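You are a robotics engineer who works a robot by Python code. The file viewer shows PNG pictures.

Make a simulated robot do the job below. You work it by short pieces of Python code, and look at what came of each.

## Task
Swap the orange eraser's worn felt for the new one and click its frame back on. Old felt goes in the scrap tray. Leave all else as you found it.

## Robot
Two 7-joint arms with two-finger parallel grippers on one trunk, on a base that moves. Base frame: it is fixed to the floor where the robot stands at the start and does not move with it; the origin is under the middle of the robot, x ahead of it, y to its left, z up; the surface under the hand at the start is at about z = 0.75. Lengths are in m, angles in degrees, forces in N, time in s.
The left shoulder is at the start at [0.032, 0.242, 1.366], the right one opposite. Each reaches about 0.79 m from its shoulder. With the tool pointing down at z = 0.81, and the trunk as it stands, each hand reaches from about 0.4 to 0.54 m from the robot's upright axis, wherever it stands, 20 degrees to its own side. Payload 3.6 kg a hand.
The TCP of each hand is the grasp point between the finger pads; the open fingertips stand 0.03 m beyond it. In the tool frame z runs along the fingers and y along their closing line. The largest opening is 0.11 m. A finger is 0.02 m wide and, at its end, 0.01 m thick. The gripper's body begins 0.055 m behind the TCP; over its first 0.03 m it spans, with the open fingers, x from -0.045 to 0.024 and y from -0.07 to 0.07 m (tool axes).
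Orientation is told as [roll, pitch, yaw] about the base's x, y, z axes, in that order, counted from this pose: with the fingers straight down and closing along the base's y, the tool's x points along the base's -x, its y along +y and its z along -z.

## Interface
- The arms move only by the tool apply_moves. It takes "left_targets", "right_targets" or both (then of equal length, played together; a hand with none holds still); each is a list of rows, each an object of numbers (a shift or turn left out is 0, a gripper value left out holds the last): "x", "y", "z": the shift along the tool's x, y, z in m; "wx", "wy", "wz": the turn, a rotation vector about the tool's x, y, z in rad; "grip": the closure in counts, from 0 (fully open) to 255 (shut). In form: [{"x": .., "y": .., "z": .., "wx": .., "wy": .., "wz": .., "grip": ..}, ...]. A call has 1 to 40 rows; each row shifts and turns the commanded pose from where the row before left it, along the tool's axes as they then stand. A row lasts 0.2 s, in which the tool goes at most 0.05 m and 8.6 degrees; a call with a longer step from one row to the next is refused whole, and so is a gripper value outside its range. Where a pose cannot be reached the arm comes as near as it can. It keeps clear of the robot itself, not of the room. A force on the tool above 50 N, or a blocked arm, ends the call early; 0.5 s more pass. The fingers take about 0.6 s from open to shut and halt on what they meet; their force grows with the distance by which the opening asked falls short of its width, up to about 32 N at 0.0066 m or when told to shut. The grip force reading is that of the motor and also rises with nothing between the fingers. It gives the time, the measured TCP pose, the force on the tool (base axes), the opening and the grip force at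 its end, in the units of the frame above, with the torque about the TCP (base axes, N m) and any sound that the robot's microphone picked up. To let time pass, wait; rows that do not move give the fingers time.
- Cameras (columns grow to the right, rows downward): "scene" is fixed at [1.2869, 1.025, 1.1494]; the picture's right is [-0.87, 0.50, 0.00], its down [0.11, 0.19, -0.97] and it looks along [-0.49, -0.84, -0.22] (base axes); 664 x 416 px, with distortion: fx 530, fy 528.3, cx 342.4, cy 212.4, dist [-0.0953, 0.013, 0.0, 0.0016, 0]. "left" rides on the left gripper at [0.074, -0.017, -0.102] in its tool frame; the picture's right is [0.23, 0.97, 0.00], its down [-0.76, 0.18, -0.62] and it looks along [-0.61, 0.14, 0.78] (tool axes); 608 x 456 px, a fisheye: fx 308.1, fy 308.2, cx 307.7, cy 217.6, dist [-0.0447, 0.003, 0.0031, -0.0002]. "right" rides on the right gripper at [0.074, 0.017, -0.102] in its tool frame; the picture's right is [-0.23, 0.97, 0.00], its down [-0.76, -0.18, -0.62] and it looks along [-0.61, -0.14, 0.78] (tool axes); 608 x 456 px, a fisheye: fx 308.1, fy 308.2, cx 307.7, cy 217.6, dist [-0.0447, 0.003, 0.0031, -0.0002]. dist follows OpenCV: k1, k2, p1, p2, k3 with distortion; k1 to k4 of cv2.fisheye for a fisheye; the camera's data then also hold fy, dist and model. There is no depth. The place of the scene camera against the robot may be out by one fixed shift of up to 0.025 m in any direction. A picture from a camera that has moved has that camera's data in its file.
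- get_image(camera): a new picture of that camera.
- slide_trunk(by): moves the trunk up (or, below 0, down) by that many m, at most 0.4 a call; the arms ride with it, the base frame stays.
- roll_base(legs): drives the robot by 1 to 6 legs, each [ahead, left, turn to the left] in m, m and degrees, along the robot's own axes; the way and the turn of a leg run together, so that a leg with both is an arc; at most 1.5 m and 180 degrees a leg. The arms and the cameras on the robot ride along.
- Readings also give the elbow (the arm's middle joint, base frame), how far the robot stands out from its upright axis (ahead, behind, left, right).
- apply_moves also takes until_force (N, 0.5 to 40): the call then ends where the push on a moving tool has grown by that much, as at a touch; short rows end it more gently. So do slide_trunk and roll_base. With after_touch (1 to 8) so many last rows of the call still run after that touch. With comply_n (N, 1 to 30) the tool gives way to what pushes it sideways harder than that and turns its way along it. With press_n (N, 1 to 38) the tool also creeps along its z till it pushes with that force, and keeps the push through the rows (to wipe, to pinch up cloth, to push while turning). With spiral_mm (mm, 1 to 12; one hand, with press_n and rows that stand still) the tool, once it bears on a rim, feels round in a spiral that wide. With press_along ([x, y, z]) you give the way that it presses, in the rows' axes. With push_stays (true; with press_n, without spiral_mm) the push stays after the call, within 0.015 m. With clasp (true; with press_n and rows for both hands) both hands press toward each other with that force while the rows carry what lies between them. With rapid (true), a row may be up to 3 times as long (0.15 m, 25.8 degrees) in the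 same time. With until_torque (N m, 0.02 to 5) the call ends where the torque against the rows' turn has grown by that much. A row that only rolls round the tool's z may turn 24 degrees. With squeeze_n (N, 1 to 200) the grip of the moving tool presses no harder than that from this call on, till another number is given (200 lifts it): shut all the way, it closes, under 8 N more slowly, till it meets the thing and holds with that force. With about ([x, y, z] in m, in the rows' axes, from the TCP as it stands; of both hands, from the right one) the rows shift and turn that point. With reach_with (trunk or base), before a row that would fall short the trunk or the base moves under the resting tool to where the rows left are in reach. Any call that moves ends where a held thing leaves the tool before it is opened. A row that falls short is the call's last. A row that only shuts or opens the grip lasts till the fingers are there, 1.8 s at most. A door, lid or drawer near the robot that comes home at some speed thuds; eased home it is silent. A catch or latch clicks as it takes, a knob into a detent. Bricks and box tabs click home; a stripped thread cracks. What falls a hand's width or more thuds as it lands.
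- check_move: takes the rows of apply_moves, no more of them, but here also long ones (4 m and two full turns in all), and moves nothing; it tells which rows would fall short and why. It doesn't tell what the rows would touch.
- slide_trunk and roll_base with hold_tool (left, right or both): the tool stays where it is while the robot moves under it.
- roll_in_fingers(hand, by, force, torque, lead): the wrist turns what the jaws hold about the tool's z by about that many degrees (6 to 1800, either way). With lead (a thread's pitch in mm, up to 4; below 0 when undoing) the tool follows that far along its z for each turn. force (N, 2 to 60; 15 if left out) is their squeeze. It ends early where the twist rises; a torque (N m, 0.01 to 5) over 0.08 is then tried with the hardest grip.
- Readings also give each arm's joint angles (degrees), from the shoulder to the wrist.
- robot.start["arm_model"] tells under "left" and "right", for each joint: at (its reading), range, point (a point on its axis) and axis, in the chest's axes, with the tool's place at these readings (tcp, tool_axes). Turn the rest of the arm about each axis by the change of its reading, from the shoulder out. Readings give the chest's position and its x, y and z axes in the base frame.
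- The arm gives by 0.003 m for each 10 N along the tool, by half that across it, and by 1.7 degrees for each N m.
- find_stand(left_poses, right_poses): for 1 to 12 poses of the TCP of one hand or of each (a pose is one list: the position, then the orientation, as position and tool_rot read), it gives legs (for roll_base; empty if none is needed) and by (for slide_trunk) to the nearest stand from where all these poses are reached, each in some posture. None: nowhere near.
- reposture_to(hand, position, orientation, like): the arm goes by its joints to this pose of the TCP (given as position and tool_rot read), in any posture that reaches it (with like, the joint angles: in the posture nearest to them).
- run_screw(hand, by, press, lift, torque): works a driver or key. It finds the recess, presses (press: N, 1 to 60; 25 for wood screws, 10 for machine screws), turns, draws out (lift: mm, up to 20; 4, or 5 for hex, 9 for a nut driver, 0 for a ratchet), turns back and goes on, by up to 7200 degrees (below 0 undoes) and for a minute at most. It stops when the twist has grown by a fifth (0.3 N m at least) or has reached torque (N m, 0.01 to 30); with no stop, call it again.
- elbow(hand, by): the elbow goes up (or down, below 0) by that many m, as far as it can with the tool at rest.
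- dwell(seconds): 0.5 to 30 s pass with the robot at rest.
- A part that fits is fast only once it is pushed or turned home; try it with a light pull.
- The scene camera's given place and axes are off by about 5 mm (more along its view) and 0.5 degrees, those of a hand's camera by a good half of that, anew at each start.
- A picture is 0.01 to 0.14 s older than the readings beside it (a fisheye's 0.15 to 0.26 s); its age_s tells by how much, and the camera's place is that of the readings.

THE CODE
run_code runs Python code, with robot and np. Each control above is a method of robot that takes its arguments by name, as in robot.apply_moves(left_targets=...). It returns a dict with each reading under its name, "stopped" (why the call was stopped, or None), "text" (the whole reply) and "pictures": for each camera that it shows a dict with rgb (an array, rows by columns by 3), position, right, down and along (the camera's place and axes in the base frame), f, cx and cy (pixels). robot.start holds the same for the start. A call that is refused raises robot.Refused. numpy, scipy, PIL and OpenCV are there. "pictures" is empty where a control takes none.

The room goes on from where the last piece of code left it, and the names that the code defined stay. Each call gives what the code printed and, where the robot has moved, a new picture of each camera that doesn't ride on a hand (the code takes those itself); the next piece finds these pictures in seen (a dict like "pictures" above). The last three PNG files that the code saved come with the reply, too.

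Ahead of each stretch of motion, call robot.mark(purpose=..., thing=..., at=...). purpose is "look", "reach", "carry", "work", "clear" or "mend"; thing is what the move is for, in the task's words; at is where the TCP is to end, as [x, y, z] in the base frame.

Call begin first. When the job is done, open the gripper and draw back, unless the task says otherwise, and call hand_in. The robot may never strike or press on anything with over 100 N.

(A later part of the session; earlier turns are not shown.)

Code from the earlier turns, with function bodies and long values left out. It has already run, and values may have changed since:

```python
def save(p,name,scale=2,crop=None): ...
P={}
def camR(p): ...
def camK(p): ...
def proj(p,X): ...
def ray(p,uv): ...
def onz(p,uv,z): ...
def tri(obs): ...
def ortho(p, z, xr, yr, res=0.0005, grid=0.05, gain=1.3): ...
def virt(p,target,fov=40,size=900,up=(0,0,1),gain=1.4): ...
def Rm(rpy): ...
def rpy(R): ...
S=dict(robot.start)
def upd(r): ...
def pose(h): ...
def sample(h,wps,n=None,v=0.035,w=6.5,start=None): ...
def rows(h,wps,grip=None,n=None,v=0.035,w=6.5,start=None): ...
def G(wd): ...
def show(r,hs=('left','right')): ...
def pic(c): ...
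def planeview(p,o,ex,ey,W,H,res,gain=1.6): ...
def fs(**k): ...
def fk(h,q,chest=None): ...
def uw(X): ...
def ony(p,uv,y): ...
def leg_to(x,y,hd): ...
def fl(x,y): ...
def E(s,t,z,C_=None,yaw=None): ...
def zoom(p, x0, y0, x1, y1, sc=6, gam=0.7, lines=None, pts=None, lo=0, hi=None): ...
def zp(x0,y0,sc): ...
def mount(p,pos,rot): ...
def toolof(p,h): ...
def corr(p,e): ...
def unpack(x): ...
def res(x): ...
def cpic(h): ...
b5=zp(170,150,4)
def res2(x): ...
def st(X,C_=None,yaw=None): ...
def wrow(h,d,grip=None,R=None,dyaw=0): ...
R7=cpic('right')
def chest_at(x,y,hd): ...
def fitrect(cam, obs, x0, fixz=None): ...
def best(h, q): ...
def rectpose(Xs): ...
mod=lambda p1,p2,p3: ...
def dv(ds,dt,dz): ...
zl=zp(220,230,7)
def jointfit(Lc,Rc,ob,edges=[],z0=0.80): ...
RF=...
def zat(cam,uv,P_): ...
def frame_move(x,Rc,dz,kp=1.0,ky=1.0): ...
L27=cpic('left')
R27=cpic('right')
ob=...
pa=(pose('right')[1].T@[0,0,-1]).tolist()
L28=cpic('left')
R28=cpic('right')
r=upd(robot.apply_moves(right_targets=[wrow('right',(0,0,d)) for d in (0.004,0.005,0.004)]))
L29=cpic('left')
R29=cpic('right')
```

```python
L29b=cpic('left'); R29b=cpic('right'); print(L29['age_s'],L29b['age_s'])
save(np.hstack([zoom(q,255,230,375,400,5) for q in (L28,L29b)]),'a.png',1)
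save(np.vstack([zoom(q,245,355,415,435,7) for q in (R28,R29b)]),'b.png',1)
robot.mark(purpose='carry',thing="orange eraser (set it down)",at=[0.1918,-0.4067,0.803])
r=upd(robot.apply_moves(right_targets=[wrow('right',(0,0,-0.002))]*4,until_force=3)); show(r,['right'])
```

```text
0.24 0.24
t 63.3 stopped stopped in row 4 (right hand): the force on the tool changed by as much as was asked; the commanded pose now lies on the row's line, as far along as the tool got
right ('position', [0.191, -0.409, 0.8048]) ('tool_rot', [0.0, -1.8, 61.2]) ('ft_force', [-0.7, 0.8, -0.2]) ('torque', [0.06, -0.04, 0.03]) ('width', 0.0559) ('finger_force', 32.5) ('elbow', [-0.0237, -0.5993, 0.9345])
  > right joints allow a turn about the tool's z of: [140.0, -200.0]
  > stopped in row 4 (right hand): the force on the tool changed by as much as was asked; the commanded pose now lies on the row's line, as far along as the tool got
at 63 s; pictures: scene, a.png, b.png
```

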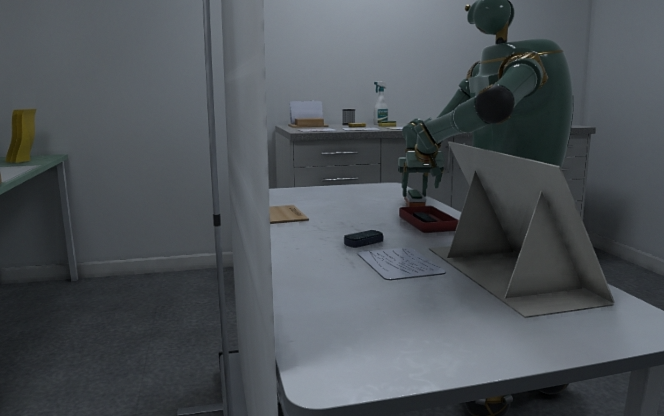

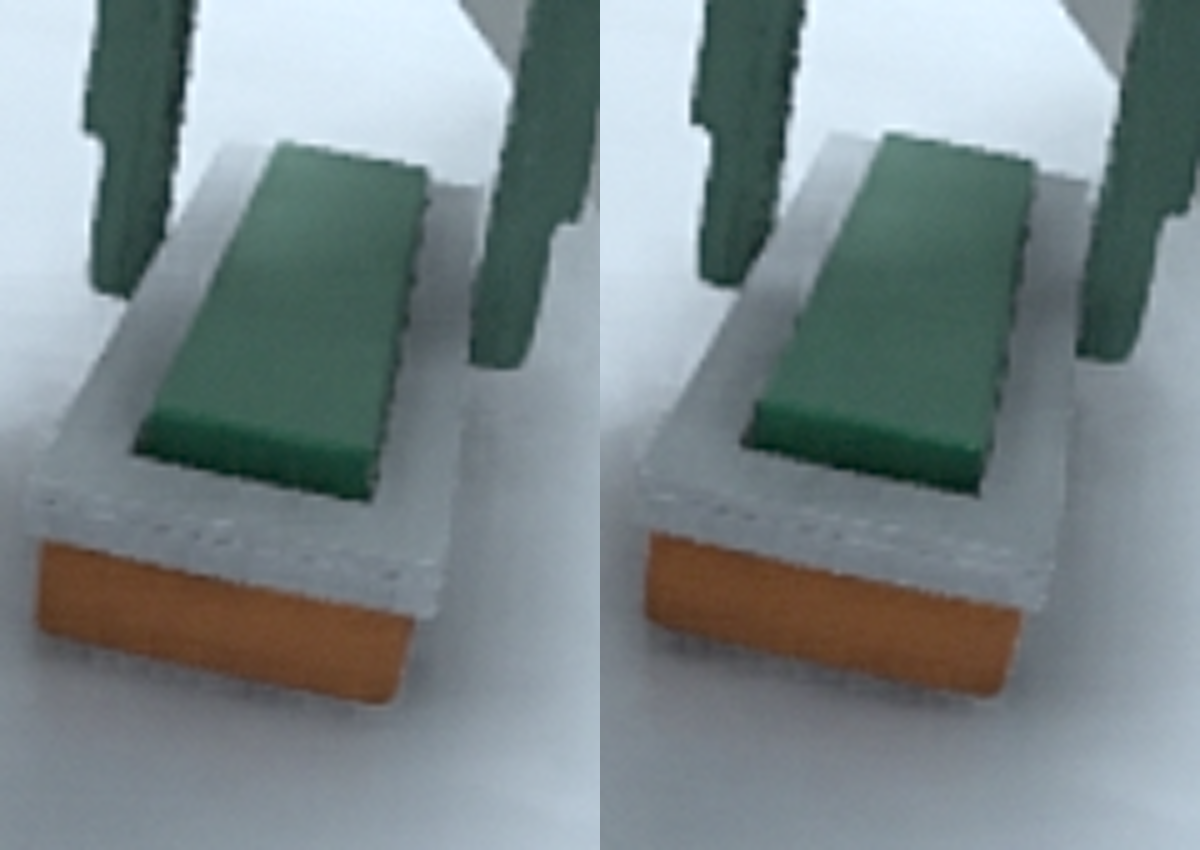

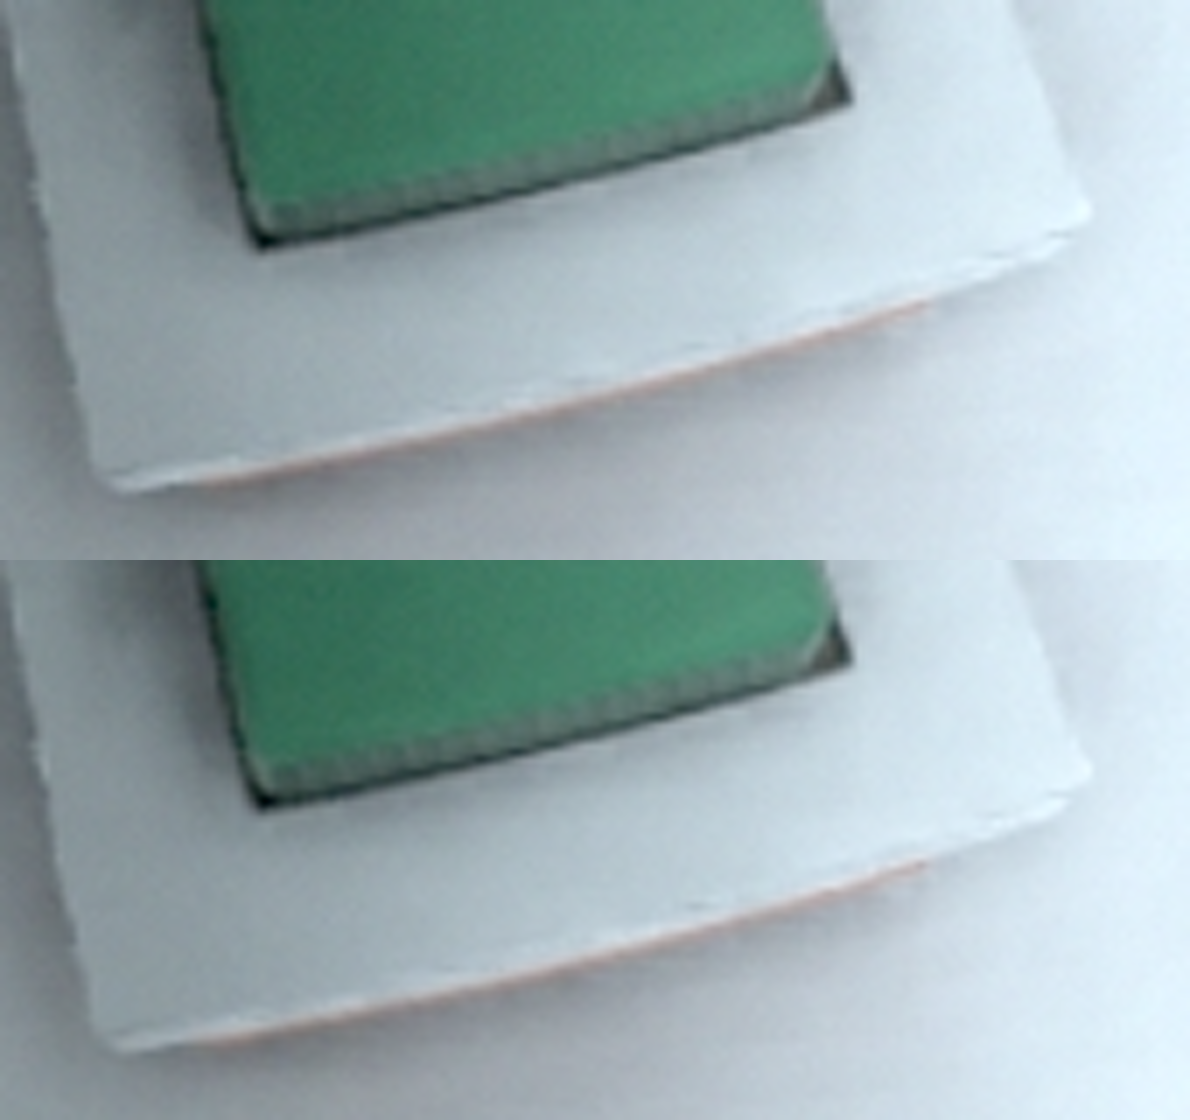

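```python
pr,Rr=pose('right'); pl,Rl=pose('left')
end=pr+dv(-0.06,0,0.11)
rr=[{'grip':G(0.085)},{}]+rows('right',[(pr+dv(-0.003,0,0.035),None),(end,None)],n=6,grip=0)
rl=[{},{}]+rows('left',[(pl+dv(0.01,0.02,0.06),(0,-22,-119))],n=6,grip=0)
c=robot.check_move(left_targets=rl,right_targets=rr)['text']; print(c)
if 'fall short' not in c:
    robot.mark(purpose='clear',thing='orange eraser',at=end.tolist())
    r=upd(robot.apply_moves(left_targets=rl,right_targets=rr)); show(r)
    L30=cpic('left'); R30=cpic('right'); S30=pic('scene')
    save(np.hstack([zoom(L30,250,200,450,420,3),zoom(R30,200,150,400,370,3)]),'a.png',1)
    save(np.vstack([np.clip(q['rgb'][130:330,255:625]*1.6,0,255) for q in (P['scene'],S30)]),'b.png',3)
```

```text
every row is in reach
t 65.6 stopped None
left ('position', [0.2759, -0.2911, 0.9159]) ('tool_rot', [-0.1, -21.9, -118.9]) ('ft_force', [-0.9, -0.5, -0.5]) ('torque', [0.02, -0.02, 0.01]) ('width', 0.1098) ('finger_force', 0.2) ('elbow', [0.3531, 0.0565, 1.1436])
right ('position', [0.1622, -0.463, 0.9139]) ('tool_rot', [0.1, -1.8, 61.2]) ('ft_force', [-0.3, 0.6, -0.6]) ('torque', [-0.01, 0.03, 0.01]) ('width', 0.1102) ('finger_force', 0.0) ('elbow', [-0.0106, -0.6841, 1.0158])
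  > left joints allow a turn about the tool's z of: [170.0, -170.0]
  > right joints allow a turn about the tool's z of: [130.0, -230.0]
at 66 s; pictures: scene, a.png, b.png
```

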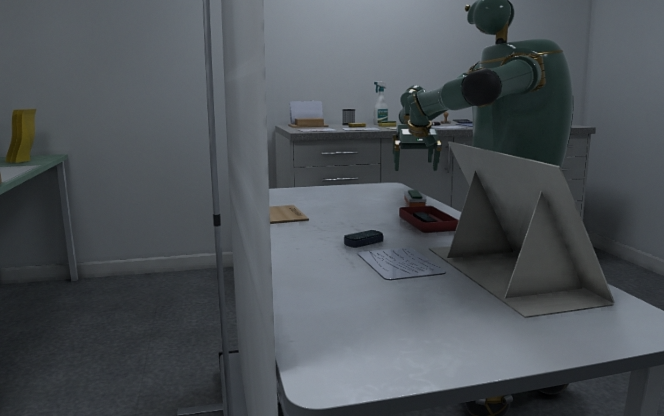

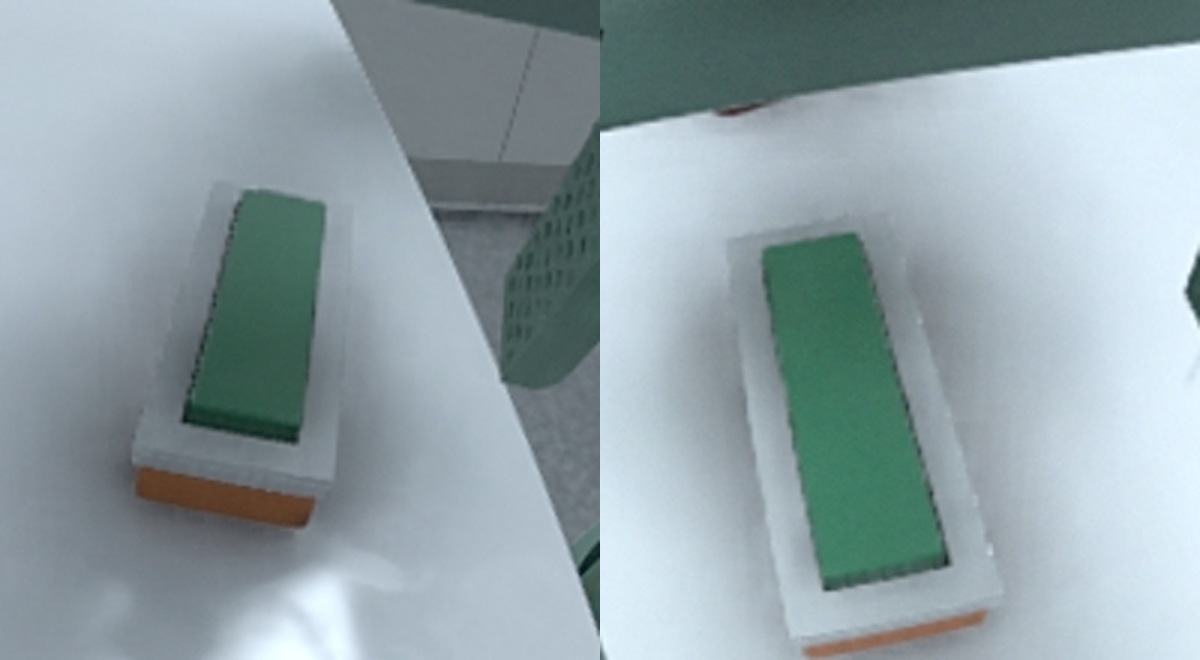

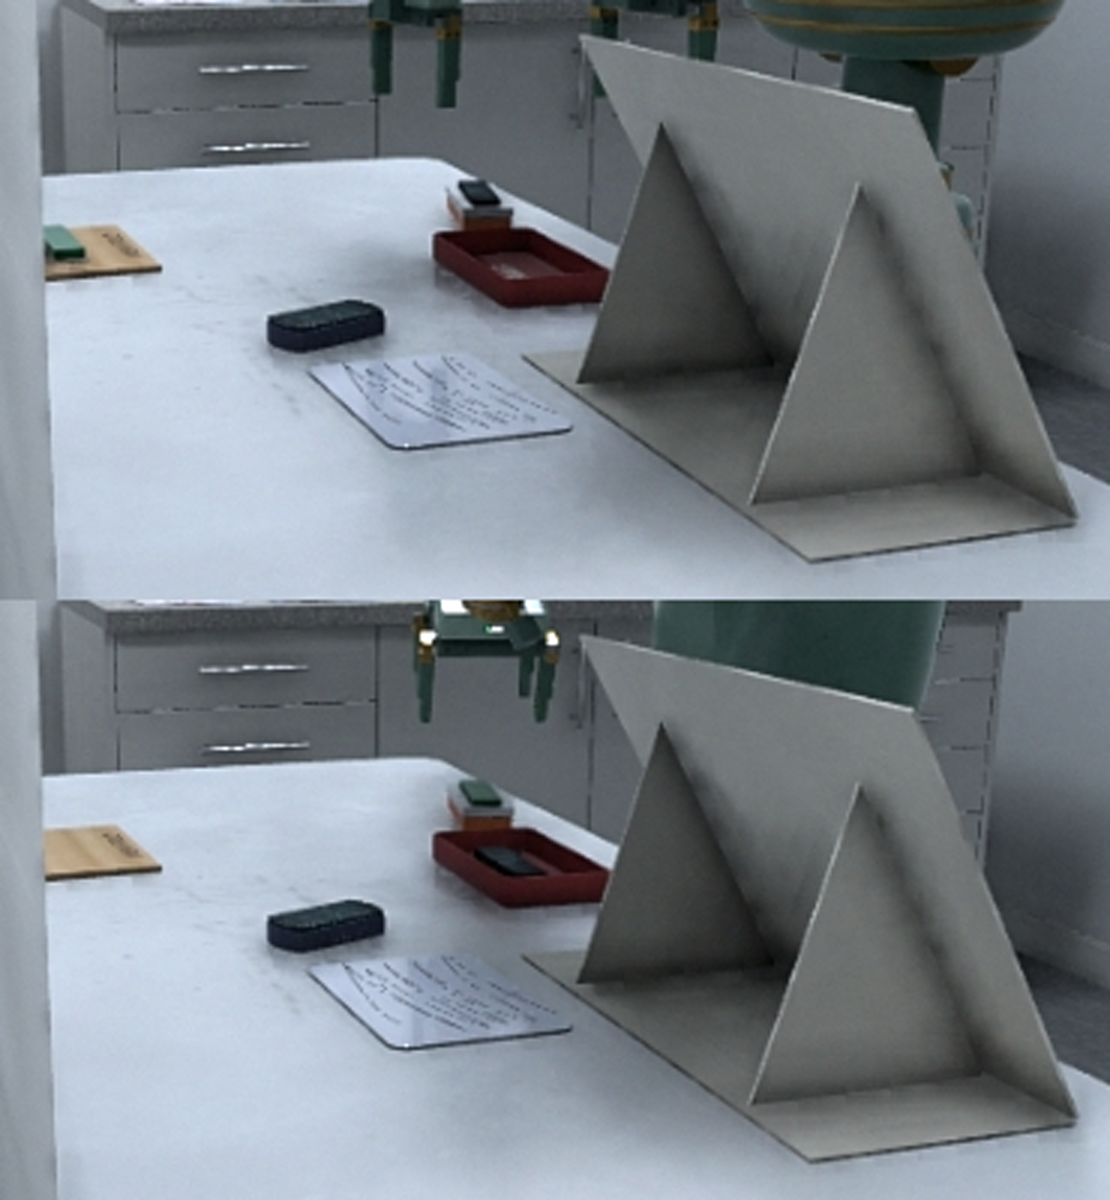

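Request:
hand_in()

```text
Handed in.
```

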